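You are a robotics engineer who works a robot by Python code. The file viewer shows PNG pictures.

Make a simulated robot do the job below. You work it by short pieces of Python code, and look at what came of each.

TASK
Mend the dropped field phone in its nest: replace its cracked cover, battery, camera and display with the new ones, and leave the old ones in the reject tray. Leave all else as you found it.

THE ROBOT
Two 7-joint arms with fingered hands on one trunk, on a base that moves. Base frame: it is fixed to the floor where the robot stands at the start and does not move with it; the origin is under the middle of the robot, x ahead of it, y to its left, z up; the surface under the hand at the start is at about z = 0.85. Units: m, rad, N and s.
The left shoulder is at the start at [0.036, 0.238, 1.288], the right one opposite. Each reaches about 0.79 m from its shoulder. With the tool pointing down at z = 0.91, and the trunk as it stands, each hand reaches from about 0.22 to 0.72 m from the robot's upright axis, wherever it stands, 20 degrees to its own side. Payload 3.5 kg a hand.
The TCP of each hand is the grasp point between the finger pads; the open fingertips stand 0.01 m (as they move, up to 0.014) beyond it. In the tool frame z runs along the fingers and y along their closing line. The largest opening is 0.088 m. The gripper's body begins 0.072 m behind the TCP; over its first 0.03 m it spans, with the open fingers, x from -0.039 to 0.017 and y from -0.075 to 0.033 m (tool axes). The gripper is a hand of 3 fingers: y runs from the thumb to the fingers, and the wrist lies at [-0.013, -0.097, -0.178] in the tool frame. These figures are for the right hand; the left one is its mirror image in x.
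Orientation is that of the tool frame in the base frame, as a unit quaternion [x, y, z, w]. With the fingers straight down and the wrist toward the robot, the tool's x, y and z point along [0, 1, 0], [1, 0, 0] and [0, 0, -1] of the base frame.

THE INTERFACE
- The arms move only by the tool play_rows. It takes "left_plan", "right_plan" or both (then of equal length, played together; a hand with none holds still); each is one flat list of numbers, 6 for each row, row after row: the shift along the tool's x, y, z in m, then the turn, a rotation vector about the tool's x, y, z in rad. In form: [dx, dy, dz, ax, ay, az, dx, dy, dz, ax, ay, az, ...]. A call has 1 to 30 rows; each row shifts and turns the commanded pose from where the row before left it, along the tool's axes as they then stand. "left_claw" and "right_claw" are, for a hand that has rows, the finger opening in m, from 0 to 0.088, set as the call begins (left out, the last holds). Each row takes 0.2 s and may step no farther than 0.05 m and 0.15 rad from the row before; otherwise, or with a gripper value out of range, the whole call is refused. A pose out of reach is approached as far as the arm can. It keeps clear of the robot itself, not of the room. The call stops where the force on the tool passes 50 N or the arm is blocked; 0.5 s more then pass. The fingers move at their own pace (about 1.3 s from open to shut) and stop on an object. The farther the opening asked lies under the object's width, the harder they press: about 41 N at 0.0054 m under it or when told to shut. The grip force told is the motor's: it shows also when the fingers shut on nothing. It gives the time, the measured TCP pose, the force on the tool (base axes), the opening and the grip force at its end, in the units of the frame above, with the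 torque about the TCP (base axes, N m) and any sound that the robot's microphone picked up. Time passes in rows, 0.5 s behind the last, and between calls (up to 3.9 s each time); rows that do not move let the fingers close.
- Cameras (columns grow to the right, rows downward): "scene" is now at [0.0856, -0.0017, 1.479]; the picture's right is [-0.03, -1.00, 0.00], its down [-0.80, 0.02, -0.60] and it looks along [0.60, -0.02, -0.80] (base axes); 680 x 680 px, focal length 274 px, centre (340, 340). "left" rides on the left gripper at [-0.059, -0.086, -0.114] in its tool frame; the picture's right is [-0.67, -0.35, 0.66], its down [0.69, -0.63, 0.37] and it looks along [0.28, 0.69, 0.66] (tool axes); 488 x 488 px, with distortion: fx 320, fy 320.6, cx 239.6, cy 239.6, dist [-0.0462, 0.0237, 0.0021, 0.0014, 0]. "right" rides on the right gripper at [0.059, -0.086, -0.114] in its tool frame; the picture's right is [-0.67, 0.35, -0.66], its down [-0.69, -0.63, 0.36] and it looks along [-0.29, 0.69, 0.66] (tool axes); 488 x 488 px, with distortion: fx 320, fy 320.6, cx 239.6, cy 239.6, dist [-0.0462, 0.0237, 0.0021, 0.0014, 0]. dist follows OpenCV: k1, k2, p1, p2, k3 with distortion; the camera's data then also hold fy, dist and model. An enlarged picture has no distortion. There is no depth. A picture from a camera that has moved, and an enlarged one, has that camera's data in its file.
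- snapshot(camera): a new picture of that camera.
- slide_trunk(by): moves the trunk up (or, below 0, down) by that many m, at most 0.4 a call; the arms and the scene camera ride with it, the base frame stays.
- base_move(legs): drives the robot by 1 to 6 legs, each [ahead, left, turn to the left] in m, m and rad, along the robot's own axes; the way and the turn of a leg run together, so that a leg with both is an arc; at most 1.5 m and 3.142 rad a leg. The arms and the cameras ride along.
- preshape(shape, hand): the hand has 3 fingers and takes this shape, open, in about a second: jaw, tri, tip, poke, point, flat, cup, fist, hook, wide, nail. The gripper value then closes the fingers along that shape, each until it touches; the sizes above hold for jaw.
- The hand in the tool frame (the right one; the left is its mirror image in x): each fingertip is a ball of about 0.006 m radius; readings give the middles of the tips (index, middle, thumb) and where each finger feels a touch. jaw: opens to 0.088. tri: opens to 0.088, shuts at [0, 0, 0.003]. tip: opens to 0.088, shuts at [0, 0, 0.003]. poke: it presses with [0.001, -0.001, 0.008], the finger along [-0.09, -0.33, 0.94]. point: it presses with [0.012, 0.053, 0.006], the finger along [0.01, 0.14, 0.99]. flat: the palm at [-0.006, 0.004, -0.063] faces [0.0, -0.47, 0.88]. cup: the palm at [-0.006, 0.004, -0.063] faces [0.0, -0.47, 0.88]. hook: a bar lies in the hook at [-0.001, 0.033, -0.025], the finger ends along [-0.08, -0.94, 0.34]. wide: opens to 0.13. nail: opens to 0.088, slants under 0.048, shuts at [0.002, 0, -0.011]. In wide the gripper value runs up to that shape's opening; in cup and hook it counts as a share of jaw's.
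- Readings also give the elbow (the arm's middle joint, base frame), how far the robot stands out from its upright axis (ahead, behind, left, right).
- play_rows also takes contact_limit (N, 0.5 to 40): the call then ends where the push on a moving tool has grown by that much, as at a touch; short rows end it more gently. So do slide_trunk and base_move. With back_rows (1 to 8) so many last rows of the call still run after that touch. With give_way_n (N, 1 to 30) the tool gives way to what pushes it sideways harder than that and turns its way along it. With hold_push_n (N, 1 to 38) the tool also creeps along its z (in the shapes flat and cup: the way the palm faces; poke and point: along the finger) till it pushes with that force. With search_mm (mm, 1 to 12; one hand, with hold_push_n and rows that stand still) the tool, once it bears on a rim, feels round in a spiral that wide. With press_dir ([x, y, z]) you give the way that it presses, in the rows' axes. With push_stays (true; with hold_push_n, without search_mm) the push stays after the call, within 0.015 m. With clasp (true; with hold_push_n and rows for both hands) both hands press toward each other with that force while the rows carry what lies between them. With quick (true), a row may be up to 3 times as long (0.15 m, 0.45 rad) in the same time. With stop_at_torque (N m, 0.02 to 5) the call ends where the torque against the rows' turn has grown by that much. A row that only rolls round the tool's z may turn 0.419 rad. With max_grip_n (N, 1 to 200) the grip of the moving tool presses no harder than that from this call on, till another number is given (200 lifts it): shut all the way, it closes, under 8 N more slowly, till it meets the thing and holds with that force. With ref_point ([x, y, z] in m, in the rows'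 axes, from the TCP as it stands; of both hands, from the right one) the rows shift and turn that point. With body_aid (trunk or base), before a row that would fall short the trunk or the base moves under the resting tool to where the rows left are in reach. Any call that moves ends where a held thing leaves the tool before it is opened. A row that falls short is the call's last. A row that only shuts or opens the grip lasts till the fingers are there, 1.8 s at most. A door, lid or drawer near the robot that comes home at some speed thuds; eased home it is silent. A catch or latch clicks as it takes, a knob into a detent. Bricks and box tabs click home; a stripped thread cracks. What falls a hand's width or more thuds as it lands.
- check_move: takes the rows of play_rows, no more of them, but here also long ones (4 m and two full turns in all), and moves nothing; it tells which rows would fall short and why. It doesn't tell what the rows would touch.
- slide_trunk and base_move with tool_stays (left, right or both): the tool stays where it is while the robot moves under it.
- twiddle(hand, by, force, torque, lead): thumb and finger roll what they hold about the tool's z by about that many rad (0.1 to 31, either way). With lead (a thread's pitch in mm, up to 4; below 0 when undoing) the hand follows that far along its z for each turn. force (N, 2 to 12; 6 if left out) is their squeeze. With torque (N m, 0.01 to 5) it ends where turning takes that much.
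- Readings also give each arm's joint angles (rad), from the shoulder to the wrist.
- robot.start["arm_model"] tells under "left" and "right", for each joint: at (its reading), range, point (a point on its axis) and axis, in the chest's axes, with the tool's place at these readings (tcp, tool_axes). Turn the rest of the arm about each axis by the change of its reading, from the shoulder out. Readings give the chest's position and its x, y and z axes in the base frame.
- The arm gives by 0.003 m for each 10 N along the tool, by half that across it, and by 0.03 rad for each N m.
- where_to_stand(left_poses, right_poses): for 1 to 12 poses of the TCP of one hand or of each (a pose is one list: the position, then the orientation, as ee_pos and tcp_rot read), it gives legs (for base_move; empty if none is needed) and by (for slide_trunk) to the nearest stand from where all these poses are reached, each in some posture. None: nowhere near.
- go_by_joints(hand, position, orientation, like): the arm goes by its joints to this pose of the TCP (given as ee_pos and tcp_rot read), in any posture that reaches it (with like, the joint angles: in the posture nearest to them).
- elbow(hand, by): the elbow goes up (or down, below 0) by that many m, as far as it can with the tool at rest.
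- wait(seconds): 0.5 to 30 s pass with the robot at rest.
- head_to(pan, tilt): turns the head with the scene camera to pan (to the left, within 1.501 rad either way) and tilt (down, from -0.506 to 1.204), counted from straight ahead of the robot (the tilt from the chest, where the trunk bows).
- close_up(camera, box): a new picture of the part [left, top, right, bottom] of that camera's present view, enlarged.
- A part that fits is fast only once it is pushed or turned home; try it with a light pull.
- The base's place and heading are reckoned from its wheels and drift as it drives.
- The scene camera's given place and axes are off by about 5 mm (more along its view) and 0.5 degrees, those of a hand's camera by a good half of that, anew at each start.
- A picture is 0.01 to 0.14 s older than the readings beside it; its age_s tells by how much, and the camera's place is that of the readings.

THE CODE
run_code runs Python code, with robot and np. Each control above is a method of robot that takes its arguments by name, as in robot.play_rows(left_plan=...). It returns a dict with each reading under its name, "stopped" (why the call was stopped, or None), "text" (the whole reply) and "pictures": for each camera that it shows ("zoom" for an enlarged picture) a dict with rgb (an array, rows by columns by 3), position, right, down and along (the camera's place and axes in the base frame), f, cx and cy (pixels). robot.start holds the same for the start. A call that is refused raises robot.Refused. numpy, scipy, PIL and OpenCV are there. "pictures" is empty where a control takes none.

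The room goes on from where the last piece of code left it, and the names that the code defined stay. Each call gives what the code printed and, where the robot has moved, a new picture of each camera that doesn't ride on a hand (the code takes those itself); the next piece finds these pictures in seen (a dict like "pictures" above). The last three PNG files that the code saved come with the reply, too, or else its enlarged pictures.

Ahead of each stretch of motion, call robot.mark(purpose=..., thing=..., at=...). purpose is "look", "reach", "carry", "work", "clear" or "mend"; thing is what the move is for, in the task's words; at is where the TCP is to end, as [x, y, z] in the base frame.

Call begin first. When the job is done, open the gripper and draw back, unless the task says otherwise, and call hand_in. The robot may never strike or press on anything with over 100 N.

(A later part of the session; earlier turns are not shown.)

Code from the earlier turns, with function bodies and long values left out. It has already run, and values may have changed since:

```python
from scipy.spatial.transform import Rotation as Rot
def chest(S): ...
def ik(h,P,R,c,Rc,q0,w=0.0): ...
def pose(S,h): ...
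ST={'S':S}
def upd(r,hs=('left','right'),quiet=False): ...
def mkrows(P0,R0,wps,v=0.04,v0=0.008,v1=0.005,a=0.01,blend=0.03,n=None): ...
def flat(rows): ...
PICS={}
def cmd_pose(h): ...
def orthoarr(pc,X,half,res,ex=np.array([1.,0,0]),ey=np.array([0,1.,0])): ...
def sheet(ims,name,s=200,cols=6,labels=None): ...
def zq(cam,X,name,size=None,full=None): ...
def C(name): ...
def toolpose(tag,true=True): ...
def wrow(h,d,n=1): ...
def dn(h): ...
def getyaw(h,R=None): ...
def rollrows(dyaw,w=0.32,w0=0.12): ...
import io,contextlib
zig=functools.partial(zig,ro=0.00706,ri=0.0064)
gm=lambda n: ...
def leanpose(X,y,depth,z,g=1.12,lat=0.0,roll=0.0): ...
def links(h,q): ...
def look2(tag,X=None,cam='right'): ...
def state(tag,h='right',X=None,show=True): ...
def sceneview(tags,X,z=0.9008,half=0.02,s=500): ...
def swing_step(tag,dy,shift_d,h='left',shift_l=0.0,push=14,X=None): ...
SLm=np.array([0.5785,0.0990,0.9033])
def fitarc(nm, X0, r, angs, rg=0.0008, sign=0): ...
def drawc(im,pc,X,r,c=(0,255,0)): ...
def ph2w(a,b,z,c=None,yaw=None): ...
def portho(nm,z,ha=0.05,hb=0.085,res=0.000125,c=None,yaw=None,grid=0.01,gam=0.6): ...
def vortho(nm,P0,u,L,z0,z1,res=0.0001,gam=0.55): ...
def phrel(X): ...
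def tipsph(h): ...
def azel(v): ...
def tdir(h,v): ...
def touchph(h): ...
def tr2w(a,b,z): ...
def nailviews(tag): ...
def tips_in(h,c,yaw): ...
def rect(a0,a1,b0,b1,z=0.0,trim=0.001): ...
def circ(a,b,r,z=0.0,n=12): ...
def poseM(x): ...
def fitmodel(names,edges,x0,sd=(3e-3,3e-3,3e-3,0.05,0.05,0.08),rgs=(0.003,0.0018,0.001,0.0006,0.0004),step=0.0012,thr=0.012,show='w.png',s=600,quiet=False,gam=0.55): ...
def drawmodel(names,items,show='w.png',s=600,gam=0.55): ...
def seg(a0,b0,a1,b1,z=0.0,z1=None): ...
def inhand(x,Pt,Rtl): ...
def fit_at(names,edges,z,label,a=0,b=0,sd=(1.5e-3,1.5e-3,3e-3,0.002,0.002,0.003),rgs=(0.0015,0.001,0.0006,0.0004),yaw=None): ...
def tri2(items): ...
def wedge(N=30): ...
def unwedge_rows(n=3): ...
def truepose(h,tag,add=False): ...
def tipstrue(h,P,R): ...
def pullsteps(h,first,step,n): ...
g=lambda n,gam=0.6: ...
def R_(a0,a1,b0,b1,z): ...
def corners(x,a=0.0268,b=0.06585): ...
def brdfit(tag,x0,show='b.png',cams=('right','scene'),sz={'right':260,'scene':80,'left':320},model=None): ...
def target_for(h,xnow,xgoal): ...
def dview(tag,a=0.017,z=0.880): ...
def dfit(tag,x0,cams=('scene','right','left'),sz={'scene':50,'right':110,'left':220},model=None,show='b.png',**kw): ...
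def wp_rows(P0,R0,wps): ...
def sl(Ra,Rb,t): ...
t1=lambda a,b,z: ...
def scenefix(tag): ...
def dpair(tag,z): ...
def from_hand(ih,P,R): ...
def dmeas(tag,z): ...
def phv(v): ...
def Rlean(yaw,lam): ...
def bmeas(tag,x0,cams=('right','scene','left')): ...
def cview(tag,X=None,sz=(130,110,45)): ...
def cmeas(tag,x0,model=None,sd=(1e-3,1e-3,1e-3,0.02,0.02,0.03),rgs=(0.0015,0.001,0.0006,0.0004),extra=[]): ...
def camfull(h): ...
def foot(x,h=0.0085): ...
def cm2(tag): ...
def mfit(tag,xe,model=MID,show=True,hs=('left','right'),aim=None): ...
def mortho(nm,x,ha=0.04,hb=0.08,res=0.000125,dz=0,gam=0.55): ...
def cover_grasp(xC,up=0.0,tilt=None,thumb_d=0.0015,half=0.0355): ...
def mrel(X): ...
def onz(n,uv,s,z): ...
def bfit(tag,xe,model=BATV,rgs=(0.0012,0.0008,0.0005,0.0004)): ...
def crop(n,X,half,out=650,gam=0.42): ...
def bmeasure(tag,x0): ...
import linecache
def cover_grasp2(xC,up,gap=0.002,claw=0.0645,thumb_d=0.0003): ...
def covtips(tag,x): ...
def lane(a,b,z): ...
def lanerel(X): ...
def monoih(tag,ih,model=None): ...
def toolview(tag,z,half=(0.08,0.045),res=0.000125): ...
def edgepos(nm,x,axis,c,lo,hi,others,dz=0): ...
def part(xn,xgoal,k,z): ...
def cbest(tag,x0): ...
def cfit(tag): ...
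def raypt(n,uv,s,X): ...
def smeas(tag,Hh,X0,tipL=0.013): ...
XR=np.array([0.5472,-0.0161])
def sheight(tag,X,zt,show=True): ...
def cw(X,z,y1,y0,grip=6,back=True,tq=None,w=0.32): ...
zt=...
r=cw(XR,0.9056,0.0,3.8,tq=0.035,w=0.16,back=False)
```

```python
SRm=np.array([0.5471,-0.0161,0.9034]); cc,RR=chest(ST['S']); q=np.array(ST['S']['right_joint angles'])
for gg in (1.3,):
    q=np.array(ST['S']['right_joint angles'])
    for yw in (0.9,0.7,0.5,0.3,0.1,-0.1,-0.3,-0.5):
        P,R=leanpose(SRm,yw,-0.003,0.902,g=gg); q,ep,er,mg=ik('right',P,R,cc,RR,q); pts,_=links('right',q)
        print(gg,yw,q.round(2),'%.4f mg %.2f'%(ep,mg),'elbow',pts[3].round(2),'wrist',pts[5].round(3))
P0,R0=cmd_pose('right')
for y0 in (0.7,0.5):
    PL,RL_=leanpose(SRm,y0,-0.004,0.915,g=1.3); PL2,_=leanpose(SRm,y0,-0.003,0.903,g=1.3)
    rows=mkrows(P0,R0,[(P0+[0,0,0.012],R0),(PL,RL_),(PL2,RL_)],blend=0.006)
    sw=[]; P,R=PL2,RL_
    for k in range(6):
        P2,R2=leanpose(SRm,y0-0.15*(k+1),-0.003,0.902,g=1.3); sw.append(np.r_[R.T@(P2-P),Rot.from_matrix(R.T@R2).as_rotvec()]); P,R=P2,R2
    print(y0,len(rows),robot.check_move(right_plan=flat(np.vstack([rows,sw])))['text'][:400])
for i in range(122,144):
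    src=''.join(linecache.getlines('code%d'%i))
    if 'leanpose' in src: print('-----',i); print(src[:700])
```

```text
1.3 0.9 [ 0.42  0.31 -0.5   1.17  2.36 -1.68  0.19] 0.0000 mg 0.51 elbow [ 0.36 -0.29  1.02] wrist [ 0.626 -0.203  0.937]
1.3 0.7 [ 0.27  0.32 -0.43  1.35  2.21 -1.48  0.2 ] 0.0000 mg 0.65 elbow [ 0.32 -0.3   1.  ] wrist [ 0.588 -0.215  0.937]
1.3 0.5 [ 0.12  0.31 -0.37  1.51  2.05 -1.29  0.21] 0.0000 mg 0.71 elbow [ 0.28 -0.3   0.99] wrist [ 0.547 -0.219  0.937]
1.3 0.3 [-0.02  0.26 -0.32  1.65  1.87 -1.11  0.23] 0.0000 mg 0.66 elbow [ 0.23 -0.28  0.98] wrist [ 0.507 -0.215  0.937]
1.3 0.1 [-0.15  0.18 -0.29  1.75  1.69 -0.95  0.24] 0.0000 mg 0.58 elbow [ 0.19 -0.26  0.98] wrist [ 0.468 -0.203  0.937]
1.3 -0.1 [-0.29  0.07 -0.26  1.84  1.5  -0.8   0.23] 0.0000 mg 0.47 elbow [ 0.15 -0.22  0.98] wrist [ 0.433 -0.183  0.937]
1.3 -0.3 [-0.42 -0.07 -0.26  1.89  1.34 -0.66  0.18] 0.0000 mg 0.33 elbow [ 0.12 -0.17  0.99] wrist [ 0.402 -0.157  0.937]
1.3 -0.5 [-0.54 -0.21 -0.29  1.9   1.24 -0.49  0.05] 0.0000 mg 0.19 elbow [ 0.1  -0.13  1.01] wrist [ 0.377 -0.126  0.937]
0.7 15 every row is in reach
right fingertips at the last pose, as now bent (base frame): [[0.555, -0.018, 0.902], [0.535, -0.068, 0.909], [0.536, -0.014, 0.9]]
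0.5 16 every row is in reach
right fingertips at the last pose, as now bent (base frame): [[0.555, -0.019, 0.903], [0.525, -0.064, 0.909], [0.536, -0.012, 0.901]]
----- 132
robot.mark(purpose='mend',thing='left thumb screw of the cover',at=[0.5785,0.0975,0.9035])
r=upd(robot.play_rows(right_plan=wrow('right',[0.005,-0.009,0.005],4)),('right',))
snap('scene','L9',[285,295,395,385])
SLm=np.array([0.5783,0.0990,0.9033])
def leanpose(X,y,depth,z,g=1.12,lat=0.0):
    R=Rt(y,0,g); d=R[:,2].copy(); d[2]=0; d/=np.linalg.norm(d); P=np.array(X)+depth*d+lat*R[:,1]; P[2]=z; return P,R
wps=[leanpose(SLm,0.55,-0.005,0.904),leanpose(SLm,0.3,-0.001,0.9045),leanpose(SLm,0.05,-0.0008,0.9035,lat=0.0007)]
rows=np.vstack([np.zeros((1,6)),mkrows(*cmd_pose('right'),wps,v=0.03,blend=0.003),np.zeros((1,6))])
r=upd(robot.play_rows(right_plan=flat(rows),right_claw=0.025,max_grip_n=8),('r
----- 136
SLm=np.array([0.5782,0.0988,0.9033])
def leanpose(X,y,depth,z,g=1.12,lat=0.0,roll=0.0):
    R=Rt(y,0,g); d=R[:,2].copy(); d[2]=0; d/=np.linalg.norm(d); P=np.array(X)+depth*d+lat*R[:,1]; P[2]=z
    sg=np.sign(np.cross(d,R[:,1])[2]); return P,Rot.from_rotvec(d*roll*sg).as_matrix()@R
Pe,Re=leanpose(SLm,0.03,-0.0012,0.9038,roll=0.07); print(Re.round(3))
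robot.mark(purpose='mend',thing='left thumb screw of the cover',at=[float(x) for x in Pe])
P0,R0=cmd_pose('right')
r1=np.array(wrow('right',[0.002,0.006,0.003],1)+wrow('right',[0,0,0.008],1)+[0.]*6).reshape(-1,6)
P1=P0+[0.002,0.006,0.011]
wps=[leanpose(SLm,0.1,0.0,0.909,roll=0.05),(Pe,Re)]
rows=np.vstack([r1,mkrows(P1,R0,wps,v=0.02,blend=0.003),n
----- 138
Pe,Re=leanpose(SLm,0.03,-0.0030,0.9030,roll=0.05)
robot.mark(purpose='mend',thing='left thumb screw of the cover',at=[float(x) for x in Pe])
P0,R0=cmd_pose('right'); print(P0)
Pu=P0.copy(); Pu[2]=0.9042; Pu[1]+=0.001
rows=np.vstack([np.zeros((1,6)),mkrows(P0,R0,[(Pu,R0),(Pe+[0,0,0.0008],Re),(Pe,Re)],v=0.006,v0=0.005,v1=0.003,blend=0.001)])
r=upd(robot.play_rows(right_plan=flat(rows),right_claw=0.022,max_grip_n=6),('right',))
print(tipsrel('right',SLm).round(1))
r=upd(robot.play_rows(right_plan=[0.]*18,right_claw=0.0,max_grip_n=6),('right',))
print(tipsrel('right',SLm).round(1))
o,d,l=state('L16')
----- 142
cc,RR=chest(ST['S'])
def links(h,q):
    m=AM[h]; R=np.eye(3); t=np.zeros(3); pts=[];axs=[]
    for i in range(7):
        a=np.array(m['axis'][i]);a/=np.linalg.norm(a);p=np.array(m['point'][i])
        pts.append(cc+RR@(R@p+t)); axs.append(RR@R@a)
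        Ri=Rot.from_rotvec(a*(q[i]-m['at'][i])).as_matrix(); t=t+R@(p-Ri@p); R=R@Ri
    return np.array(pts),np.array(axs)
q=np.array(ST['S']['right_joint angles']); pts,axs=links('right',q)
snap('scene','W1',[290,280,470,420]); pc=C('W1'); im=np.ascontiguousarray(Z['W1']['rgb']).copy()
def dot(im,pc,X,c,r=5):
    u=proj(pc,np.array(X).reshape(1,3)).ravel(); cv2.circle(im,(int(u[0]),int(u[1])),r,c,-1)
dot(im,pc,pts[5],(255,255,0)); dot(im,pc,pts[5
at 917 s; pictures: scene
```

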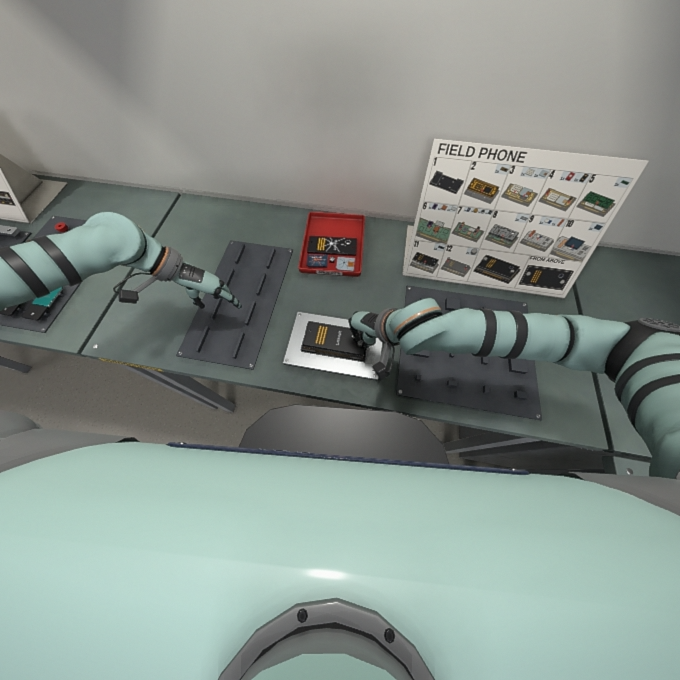

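```python
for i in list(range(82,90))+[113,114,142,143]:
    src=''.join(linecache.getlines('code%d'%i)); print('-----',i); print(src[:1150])
for t in ['M2','M3','M4','M5','M6','M7','M8','M9','M10']:
    if t in PICS:
        S=PICS[t]; P,R=pose(S,'left'); d=R[:,2].copy(); d[2]=0; d/=np.linalg.norm(d); l=np.cross(d,[0,0,1.]); F=np.array(S['left_wrist_force']); T=np.array(S['left_ft_torque'])+np.cross(P-SLm,F)
        with contextlib.redirect_stdout(io.StringIO()): Y,ph,_=zig(t,SLm,search=0.003)
        print(t,'yaw %.2f'%np.arctan2(R[1,1],R[0,1]),'depth read %.1f cam %.1f'%((P-SLm)@d*1e3,(toolpose(t)[0]-Y)@d*1e3),'z %.4f'%P[2],'Fd %.1f Fl %.1f Fz %.1f Tz %.3f'%(F@d,F@l,F[2],T[2]),'ph',ph,S['left_fingertips'][0],S['left_fingertips'][2],S['left_gripper_force'])
```

```text
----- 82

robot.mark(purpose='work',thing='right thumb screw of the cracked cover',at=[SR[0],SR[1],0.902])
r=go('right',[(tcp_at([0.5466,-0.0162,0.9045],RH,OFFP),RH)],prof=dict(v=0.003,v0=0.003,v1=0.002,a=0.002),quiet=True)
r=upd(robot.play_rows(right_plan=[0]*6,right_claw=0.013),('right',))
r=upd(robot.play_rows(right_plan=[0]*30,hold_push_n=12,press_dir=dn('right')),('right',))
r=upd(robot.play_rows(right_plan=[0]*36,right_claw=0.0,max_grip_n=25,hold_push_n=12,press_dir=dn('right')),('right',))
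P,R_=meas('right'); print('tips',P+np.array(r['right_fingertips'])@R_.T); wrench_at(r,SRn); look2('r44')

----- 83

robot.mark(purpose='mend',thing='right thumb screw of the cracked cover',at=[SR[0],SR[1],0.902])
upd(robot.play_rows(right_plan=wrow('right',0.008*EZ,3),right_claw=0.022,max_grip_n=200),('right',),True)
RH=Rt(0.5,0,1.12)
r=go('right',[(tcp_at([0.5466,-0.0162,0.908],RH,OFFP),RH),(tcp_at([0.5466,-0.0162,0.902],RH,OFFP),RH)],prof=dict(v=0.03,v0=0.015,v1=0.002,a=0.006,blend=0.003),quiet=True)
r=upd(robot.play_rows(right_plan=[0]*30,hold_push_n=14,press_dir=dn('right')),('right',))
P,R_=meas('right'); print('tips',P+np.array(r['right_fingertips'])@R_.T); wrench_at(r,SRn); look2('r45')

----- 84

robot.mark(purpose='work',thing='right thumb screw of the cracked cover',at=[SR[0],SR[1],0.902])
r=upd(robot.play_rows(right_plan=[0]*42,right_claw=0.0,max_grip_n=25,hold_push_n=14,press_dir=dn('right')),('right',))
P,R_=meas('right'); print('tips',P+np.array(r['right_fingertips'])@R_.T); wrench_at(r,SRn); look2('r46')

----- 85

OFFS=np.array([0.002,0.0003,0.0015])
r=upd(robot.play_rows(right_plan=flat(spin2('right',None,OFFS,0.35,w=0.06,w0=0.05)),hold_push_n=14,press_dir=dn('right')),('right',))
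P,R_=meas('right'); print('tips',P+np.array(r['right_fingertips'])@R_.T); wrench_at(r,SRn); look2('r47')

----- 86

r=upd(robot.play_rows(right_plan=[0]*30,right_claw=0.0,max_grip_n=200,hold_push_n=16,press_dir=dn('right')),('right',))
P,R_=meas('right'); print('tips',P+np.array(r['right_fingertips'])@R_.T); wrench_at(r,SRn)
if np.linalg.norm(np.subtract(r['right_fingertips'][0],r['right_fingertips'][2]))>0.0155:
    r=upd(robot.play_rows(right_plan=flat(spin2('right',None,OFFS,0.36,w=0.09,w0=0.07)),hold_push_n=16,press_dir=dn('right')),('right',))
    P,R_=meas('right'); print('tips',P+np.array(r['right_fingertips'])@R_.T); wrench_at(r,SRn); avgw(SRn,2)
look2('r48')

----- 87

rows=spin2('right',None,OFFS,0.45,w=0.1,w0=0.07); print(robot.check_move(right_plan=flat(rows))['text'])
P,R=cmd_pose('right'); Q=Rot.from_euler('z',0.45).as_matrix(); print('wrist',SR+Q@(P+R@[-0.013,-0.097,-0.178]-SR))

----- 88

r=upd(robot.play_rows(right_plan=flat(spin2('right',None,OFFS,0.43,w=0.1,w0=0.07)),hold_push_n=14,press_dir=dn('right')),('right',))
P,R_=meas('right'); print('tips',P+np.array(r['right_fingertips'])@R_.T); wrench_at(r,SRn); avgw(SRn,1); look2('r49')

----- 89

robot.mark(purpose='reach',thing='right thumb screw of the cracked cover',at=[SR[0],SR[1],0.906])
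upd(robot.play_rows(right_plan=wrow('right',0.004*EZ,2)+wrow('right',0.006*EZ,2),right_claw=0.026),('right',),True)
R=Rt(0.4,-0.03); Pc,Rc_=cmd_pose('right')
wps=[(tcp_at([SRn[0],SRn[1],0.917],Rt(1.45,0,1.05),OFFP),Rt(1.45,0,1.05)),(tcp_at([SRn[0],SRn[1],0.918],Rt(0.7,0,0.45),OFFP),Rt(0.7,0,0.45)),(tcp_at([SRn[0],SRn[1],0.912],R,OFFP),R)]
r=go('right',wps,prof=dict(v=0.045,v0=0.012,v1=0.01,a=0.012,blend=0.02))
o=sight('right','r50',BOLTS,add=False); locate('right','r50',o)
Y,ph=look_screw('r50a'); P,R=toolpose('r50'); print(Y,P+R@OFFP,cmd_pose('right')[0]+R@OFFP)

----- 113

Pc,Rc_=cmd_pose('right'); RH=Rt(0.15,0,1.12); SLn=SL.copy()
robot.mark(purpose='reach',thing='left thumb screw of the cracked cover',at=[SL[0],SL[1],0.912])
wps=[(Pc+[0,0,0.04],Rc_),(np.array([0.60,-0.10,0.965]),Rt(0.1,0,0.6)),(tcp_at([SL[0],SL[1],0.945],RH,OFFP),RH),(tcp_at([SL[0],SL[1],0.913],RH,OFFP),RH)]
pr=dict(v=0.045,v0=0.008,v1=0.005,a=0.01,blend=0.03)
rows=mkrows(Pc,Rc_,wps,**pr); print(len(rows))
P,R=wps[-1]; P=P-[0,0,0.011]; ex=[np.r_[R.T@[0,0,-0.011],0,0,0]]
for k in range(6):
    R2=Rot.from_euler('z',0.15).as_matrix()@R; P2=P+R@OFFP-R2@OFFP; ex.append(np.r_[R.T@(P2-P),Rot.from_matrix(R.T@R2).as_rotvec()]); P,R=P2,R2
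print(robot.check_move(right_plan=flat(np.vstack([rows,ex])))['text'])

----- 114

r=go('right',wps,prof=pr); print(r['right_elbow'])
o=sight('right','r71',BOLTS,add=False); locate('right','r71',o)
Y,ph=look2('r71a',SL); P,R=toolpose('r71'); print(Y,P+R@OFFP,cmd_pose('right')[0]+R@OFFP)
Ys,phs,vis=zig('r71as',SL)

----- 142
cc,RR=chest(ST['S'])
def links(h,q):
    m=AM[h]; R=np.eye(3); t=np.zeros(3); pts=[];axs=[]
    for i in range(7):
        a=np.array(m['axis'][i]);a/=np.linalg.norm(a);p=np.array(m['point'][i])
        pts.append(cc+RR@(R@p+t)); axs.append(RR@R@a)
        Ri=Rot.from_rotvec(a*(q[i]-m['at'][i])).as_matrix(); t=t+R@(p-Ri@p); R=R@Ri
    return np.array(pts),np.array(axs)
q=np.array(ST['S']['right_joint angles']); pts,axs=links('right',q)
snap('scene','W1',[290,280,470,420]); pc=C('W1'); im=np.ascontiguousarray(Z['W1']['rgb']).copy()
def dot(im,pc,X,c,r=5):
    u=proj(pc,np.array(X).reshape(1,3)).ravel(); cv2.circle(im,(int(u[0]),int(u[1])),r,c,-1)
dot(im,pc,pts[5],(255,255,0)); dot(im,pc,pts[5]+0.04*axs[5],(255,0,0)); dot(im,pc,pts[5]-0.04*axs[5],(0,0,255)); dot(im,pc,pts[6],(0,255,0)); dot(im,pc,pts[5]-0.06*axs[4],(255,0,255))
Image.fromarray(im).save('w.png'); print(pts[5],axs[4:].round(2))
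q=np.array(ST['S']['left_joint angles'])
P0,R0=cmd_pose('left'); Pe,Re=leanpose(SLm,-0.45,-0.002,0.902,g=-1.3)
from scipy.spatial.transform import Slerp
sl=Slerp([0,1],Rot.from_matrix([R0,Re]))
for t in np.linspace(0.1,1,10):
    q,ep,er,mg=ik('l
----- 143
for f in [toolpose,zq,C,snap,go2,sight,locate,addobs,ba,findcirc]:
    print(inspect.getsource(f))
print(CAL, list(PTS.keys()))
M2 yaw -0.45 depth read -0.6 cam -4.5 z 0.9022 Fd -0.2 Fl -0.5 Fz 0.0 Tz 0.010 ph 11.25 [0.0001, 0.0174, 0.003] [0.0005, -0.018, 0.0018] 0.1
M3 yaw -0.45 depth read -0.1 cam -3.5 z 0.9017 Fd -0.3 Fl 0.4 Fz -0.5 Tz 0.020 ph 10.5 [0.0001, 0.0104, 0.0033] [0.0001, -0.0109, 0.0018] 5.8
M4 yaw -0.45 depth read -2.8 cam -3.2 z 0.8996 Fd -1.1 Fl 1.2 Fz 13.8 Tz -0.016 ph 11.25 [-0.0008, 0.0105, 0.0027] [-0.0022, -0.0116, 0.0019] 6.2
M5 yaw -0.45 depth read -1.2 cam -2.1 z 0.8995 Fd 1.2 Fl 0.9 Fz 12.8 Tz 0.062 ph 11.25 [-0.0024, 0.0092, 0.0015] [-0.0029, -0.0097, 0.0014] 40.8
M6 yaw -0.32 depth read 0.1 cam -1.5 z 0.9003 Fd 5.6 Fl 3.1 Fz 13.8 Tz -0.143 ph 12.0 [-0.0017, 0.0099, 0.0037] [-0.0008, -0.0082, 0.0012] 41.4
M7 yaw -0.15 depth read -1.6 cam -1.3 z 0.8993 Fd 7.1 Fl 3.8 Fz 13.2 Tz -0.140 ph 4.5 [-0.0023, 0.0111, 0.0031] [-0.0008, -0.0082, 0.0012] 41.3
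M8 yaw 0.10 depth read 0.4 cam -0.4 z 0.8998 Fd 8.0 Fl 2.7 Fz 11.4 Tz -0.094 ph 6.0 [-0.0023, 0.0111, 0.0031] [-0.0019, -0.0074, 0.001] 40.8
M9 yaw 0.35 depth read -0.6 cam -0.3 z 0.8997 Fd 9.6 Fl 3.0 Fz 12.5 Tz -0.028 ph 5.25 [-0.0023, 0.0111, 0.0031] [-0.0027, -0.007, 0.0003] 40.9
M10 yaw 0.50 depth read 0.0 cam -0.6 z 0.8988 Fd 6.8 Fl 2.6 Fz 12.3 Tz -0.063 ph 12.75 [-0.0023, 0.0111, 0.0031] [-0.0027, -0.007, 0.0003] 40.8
at 917 s; pictures: none, as the robot has not moved
```

```python
P0,R0=cmd_pose('right')
PL,RL_=leanpose(SRm,0.55,-0.004,0.916,g=1.3); PL2,_=leanpose(SRm,0.55,-0.004,0.9035,g=1.3)
robot.mark(purpose='reach',thing='right thumb screw, low grip to tighten it',at=[float(v) for v in PL2])
rows=np.vstack([np.zeros((1,6)),mkrows(P0,R0,[(P0+[0,0,0.009],R0),(PL,RL_),(PL2,RL_)],blend=0.005,v1=0.003)])
print(len(rows),robot.check_move(right_plan=flat(rows))['text'][:200])
r=upd(robot.play_rows(right_plan=flat(rows),right_claw=0.023,max_grip_n=6),('right',)); print(r['right_elbow'])
def tstate(tag,X,h='right',cam2='left'):
    o,d,l=state(tag,h,X)
    with contextlib.redirect_stdout(io.StringIO()): truepose(cam2,tag+'O'); zq(cam2,X-[0,0,0.003],tag+'o',50); Y,ph,v=zig(tag+'o',X,search=0.003); Ys,phs,vs=zig(tag+'s',X,search=0.003)
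    print('   side phase',ph,'scene phase',phs,'scene centre',Ys.round(4),[l for l in ST['S']['text'].split('\n') if 'heard' in l])
    sheet([g(tag,0.5),g(tag+'s',0.5),g(tag+'o',0.5)],'w.png',640,3); return o,d,l
o,d,l=tstate('g1',SRm)
```

```text
16 every row is in reach
right fingertips at the last pose, as now bent (base frame): [[0.555, -0.013, 0.904], [0.574, -0.063, 0.91], [0.538, -0.024, 0.902]]
t 921.8 stopped: None
right [ 0.5494 -0.0194  0.9037] yaw 0.548 zax [-0.502  0.823 -0.267] F [0.0, 0.2, 0.5] T [0.02, -0.06, 0.01] w 0.0212 gf 0.0 q [ 0.39  0.65 -0.9   1.5   2.53 -0.85 -0.17] tips [[0.0001, 0.0178, 0.0046], [-0.0064, -0.0036, -0.0395], [-0.0006, -0.0196, 0.0024]]
  | right_touch: [-, [-0.0148, 0.0211, -0.0238], -]
  | right joints allow a turn about the tool's z of: [2.618, -1.222]
[0.3401, -0.3777, 1.0491]
g1 read -4.01 cam -5.17 pic -4.69 cmd -4.15 latm 0.24 latcam 0.75 latc 0.28 Fd 0.17 Fl 0.10 Fz 0.50 Tz 0.01 Tr -0.06 ph 13.50 zi -0.85 zt -0.90 gap 37.47 gf 0.00 ai 0.44 at -1.86 [None, [-0.0148, 0.0211, -0.0238], None] [ 0.5465 -0.0159  0.9034]
   side phase 13.5 scene phase 13.5 scene centre [ 0.5463 -0.0162  0.9034] []
at 922 s; pictures: scene, w.png
```

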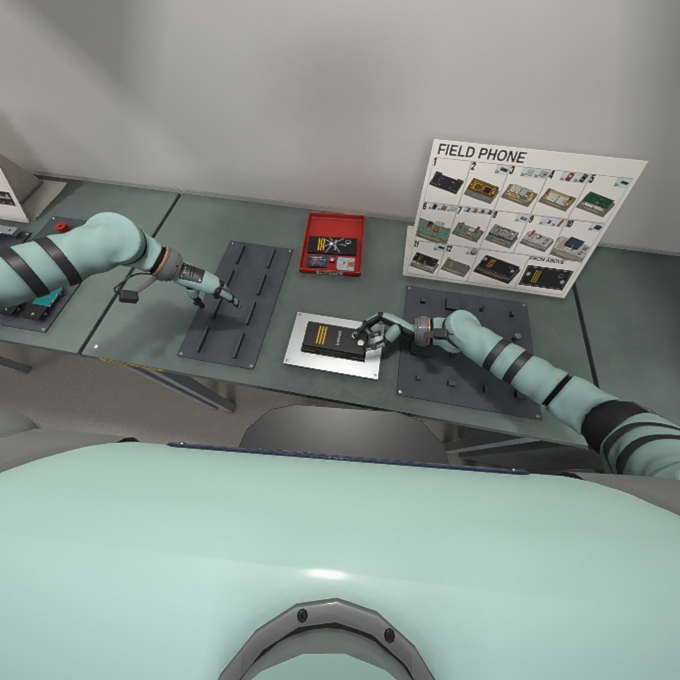

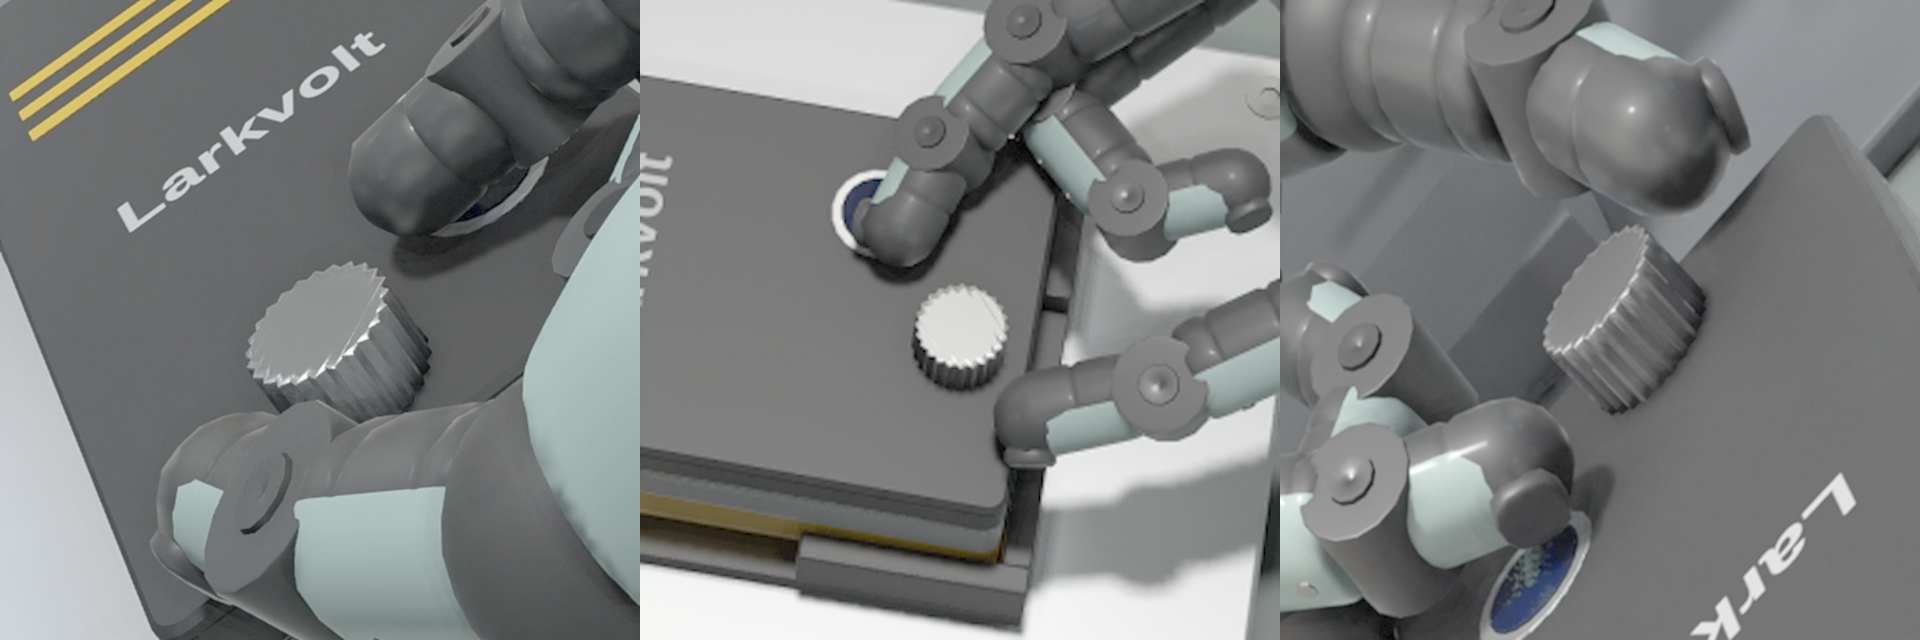

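```python
SRm=np.array([0.5465,-0.0160,0.9034])
robot.mark(purpose='work',thing='right thumb screw, tighten it clockwise',at=[0.5475,-0.0185,0.900])
P0,R0=cmd_pose('right'); P1,R1=leanpose(SRm,0.43,-0.0031,0.9028,g=1.3,lat=0.0005)
r=upd(robot.play_rows(right_plan=flat(wp_rows(P0,R0,[(0.5*(P0+P1),sl(R0,R1,0.5)),(P1,R1)]))),('right',),True)
r=upd(robot.play_rows(right_plan=[0.]*12,right_claw=0.0,max_grip_n=6),('right',),True)
o,d,l=tstate('g2',SRm)
if abs(o['cam']+3.3)<1.5:
    r=upd(robot.play_rows(right_plan=wrow('right',(-3.0-o['cam'])*1e-3*d+[0,0,-0.005],3)+[0.]*12,hold_push_n=13,press_dir=dn('right')),('right',))
    o,d,l=tstate('g3',SRm)
```

```text
g2 read -3.45 cam -3.25 pic -4.42 cmd -3.08 latm 1.27 latcam 1.32 latc 0.50 Fd 0.58 Fl 1.37 Fz 2.10 Tz 0.04 Tr -0.06 ph 12.75 zi -1.20 zt -2.66 gap 22.27 gf 5.80 ai 0.63 at -0.41 [[0.0005, 0.0061, 0.0037], [-0.015, 0.0228, -0.0227], [-0.0003, -0.0077, 0.0032]] [ 0.5462 -0.0174  0.9034]
   side phase 12.75 scene phase 13.5 scene centre [ 0.5462 -0.0161  0.9034] []
t 925.1 stopped: None
right [ 0.5503 -0.0193  0.9015] yaw 0.436 zax [-0.403  0.872 -0.277] F [1.2, -0.1, 15.0] T [-0.17, -0.41, 0.09] w 0.0069 gf 5.9 q [ 0.32  0.66 -0.88  1.58  2.46 -0.7  -0.2 ] tips [[0.0023, 0.0094, 0.0038], [-0.0076, -0.0002, -0.0469], [0.0012, -0.0129, 0.0031]]
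  | left_mean force: [-0.05, -0.13, 0.52]
  | right_mean force: [2.33, -0.28, 17.37]
  | right_touch: [[0.0021, 0.0061, 0.0042], [-0.0147, 0.0221, -0.024], [0.0011, -0.008, 0.0035]]
  | right joints allow a turn about the tool's z of: [2.618, -1.222]
g3 read -4.59 cam -4.73 pic -5.30 cmd -3.09 latm 2.07 latcam 1.10 latc 0.13 Fd -0.59 Fl 1.05 Fz 15.00 Tz 0.09 Tr -0.33 ph 12.75 zi -0.64 zt -1.75 gap 22.34 gf 5.90 ai -0.27 at -1.32 [[0.0021, 0.0061, 0.0042], [-0.0147, 0.0221, -0.024], [0.0011, -0.008, 0.0035]] [ 0.548  -0.0159  0.9034]
   side phase 12.75 scene phase 13.5 scene centre [ 0.5462 -0.0162  0.9034] []
at 925 s; pictures: scene, w.png
```

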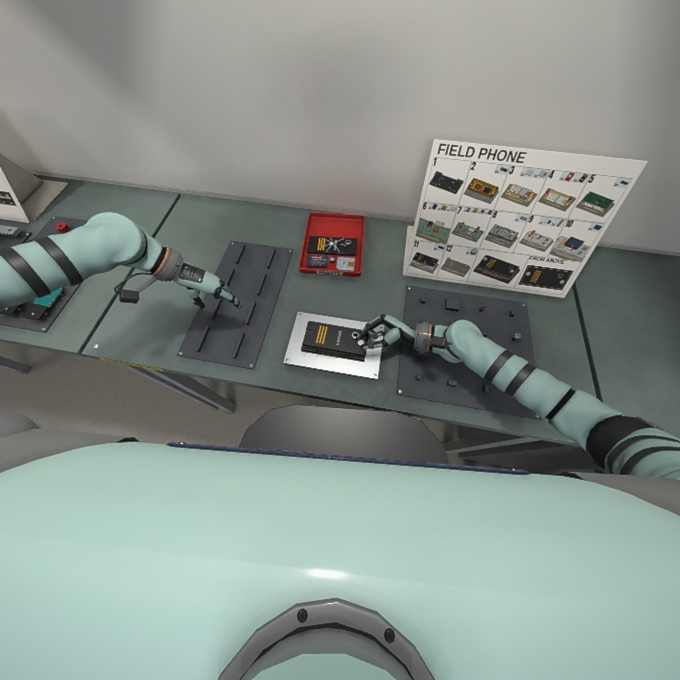

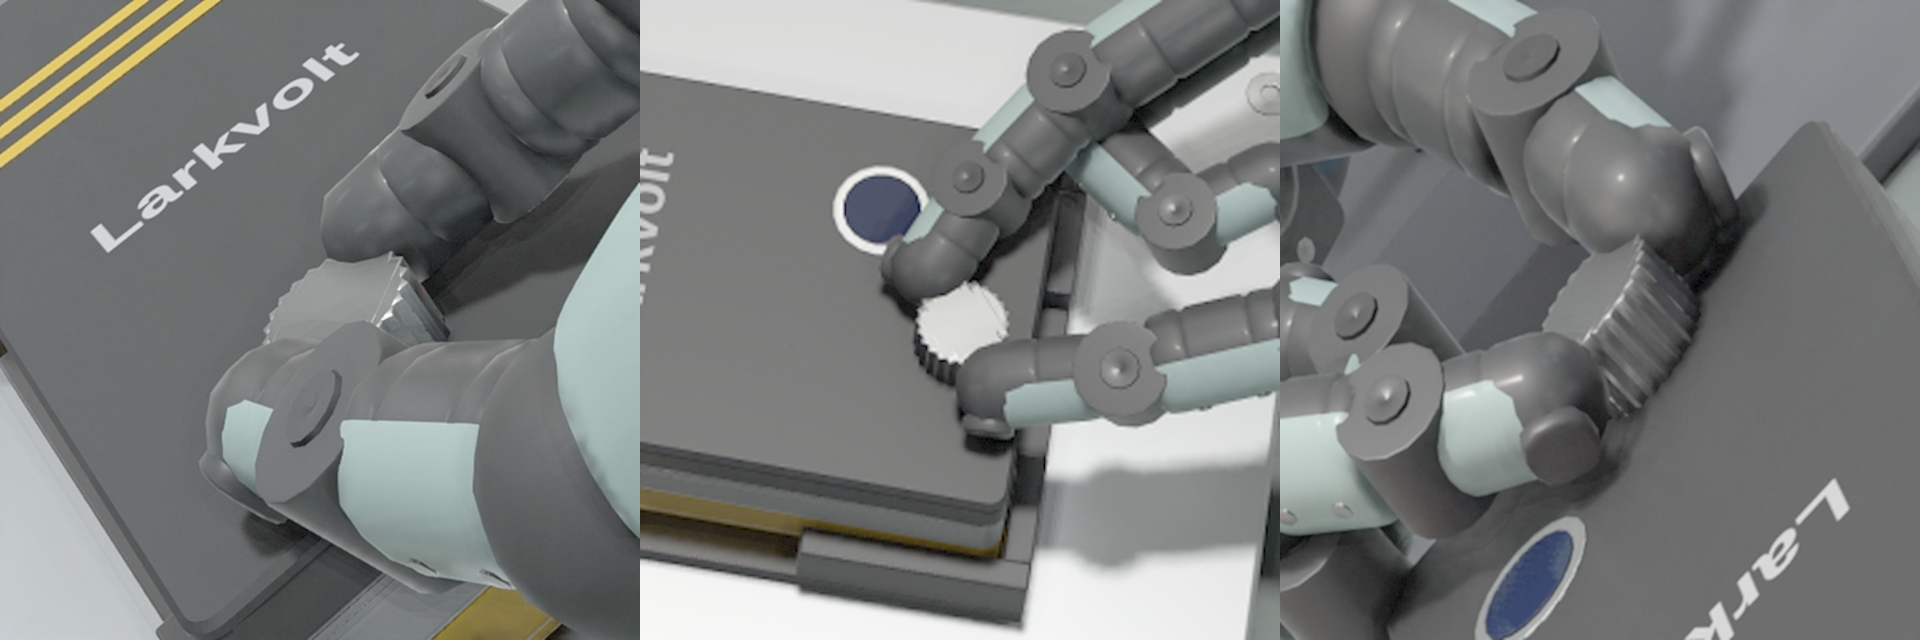

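```python
P0,R0=cmd_pose('right'); print(P0)
wps=[leanpose(SRm,yw,-0.003,z,g=1.3) for yw,z in ((0.42,0.9005),(0.36,0.9012),(0.28,0.9012),(0.2,0.9008))]
r=upd(robot.play_rows(right_plan=flat(wp_rows(P0,R0,wps)),max_grip_n=9),('right',))
o,d,l=tstate('g4',SRm)
```

```text
[ 0.5479 -0.0187  0.898 ]
t 926.3 stopped: None
right [ 0.5477 -0.0203  0.9013] yaw 0.196 zax [-0.187  0.945 -0.269] F [0.9, 1.0, 5.0] T [0.02, 0.01, 0.05] w 0.0061 gf 9.0 q [ 0.18  0.68 -0.85  1.72  2.31 -0.39 -0.23] tips [[-0.0001, 0.0102, 0.0035], [-0.0069, -0.0014, -0.0495], [0.0013, -0.0117, 0.0031]]
  | right_touch: [[0.0012, 0.0069, 0.0042], -, [0.0008, -0.0076, 0.0032]]
  | right joints allow a turn about the tool's z of: [2.618, -1.745]
g4 read -4.45 cam -5.07 pic -4.93 cmd -2.97 latm 0.34 latcam -0.18 latc 0.00 Fd 0.81 Fl 1.08 Fz 5.00 Tz 0.06 Tr 0.00 ph 12.00 zi -3.12 zt -1.70 gap 21.95 gf 9.00 ai -1.10 at -1.12 [[0.0012, 0.0069, 0.0042], None, [0.0008, -0.0076, 0.0032]] [ 0.5478 -0.0156  0.9034]
   side phase 12.75 scene phase 12.75 scene centre [ 0.5461 -0.0163  0.9034] []
at 926 s; pictures: scene, w.png
```

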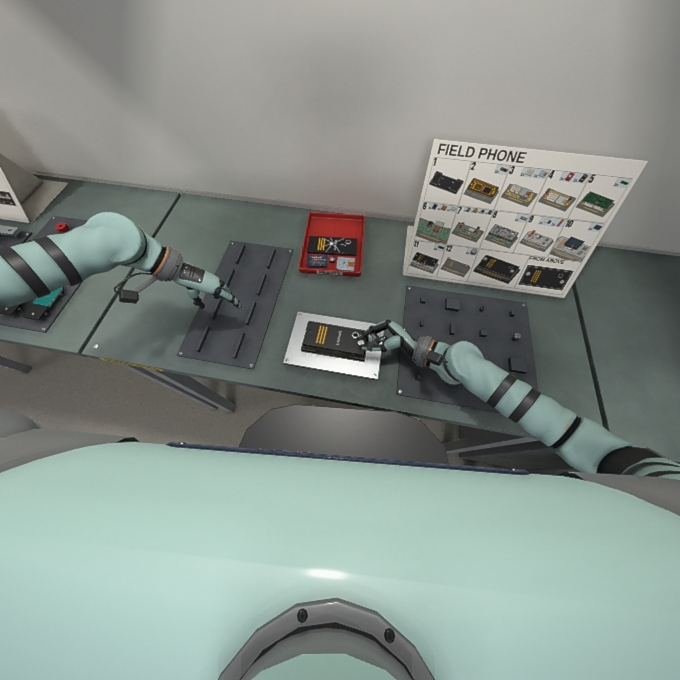

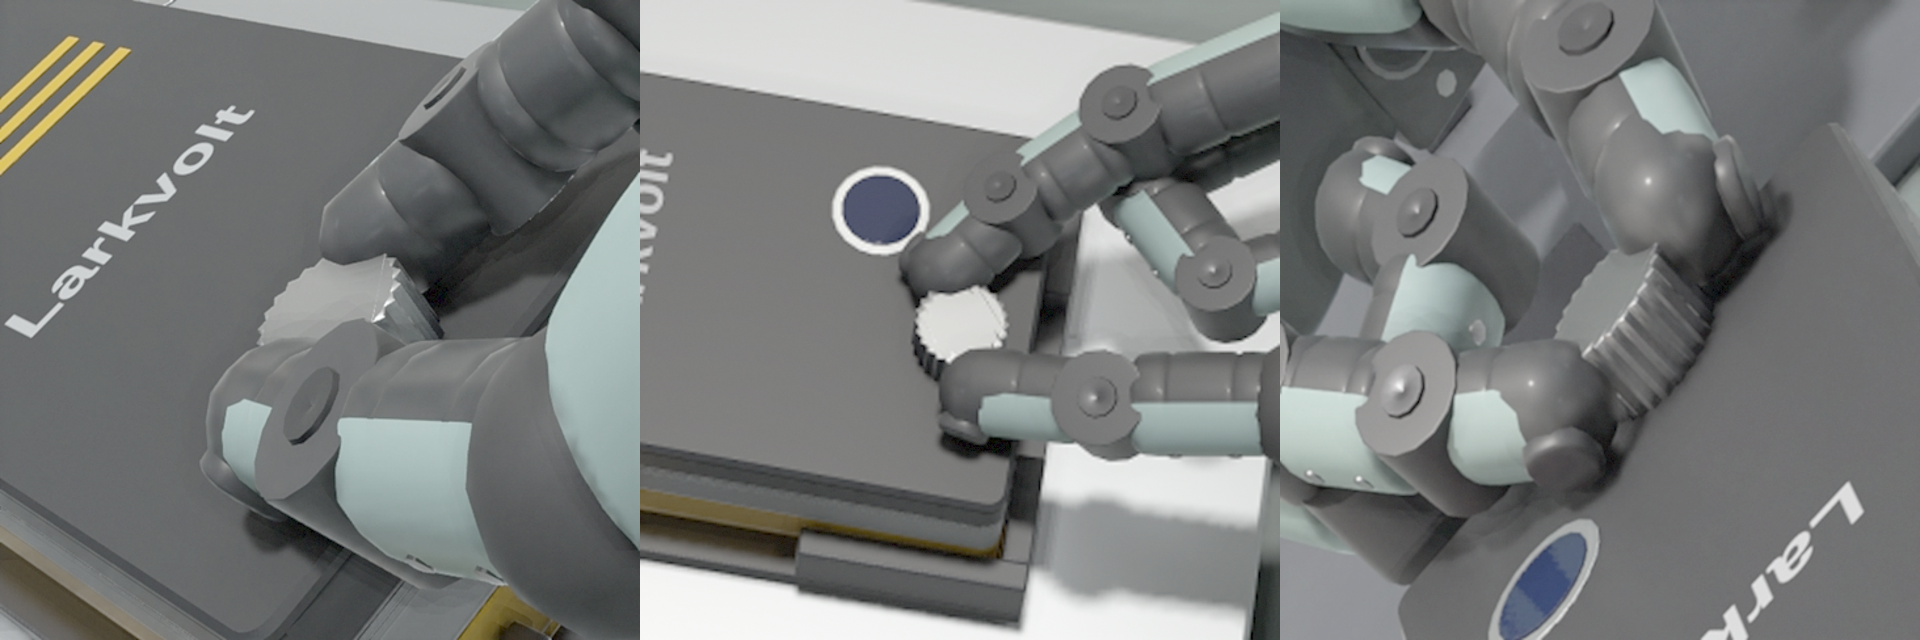

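```python
r=upd(robot.play_rows(right_plan=wrow('right',0.0016*d+[0,0,-0.003],2)+[0.]*12,hold_push_n=13,press_dir=dn('right')),('right',))
o,d,l=tstate('g5',SRm)
ims=[]
for t in ('g1s','g3s','g4s','g5s'):
    im,a=orthoarr(C(t),np.array([0.5462,-0.0162,0.9034]),0.009,0.00004); im=im.astype(float).mean(2); m=np.median(im[150:300,150:300]); ims.append(np.clip((im-m)*6+160,0,255).astype(np.uint8))
sheet(ims,'a.png',450,4)
```

```text
t 927.2 stopped: None
right [ 0.5471 -0.0198  0.8997] yaw 0.199 zax [-0.189  0.947 -0.261] F [0.4, -3.3, 14.6] T [0.09, -0.01, 0.04] w 0.0062 gf 9.0 q [ 0.18  0.66 -0.84  1.71  2.32 -0.41 -0.24] tips [[0.0004, 0.009, 0.0035], [-0.0069, -0.0014, -0.0495], [0.0013, -0.0117, 0.0031]]
  | left_mean force: [-0.11, -0.26, 0.3]
  | right_mean force: [0.57, -2.87, 15.25]
  | right_touch: [[-0.0004, 0.0078, 0.0064], -, [0.001, -0.0084, 0.0043]]
  | right joints allow a turn about the tool's z of: [2.618, -1.745]
g5 read -3.84 cam -3.88 pic -4.85 cmd -1.88 latm -0.16 latcam 1.07 latc 0.47 Fd -3.31 Fl -0.25 Fz 14.60 Tz 0.04 Tr -0.02 ph 12.00 zi -4.18 zt -3.32 gap 20.72 gf 9.00 ai -0.35 at -0.53 [[-0.0004, 0.0078, 0.0064], None, [0.001, -0.0084, 0.0043]] [ 0.5465 -0.017   0.9034]
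   side phase 12.0 scene phase 12.0 scene centre [ 0.5461 -0.0162  0.9034] []
at 927 s; pictures: scene, w.png, a.png
```

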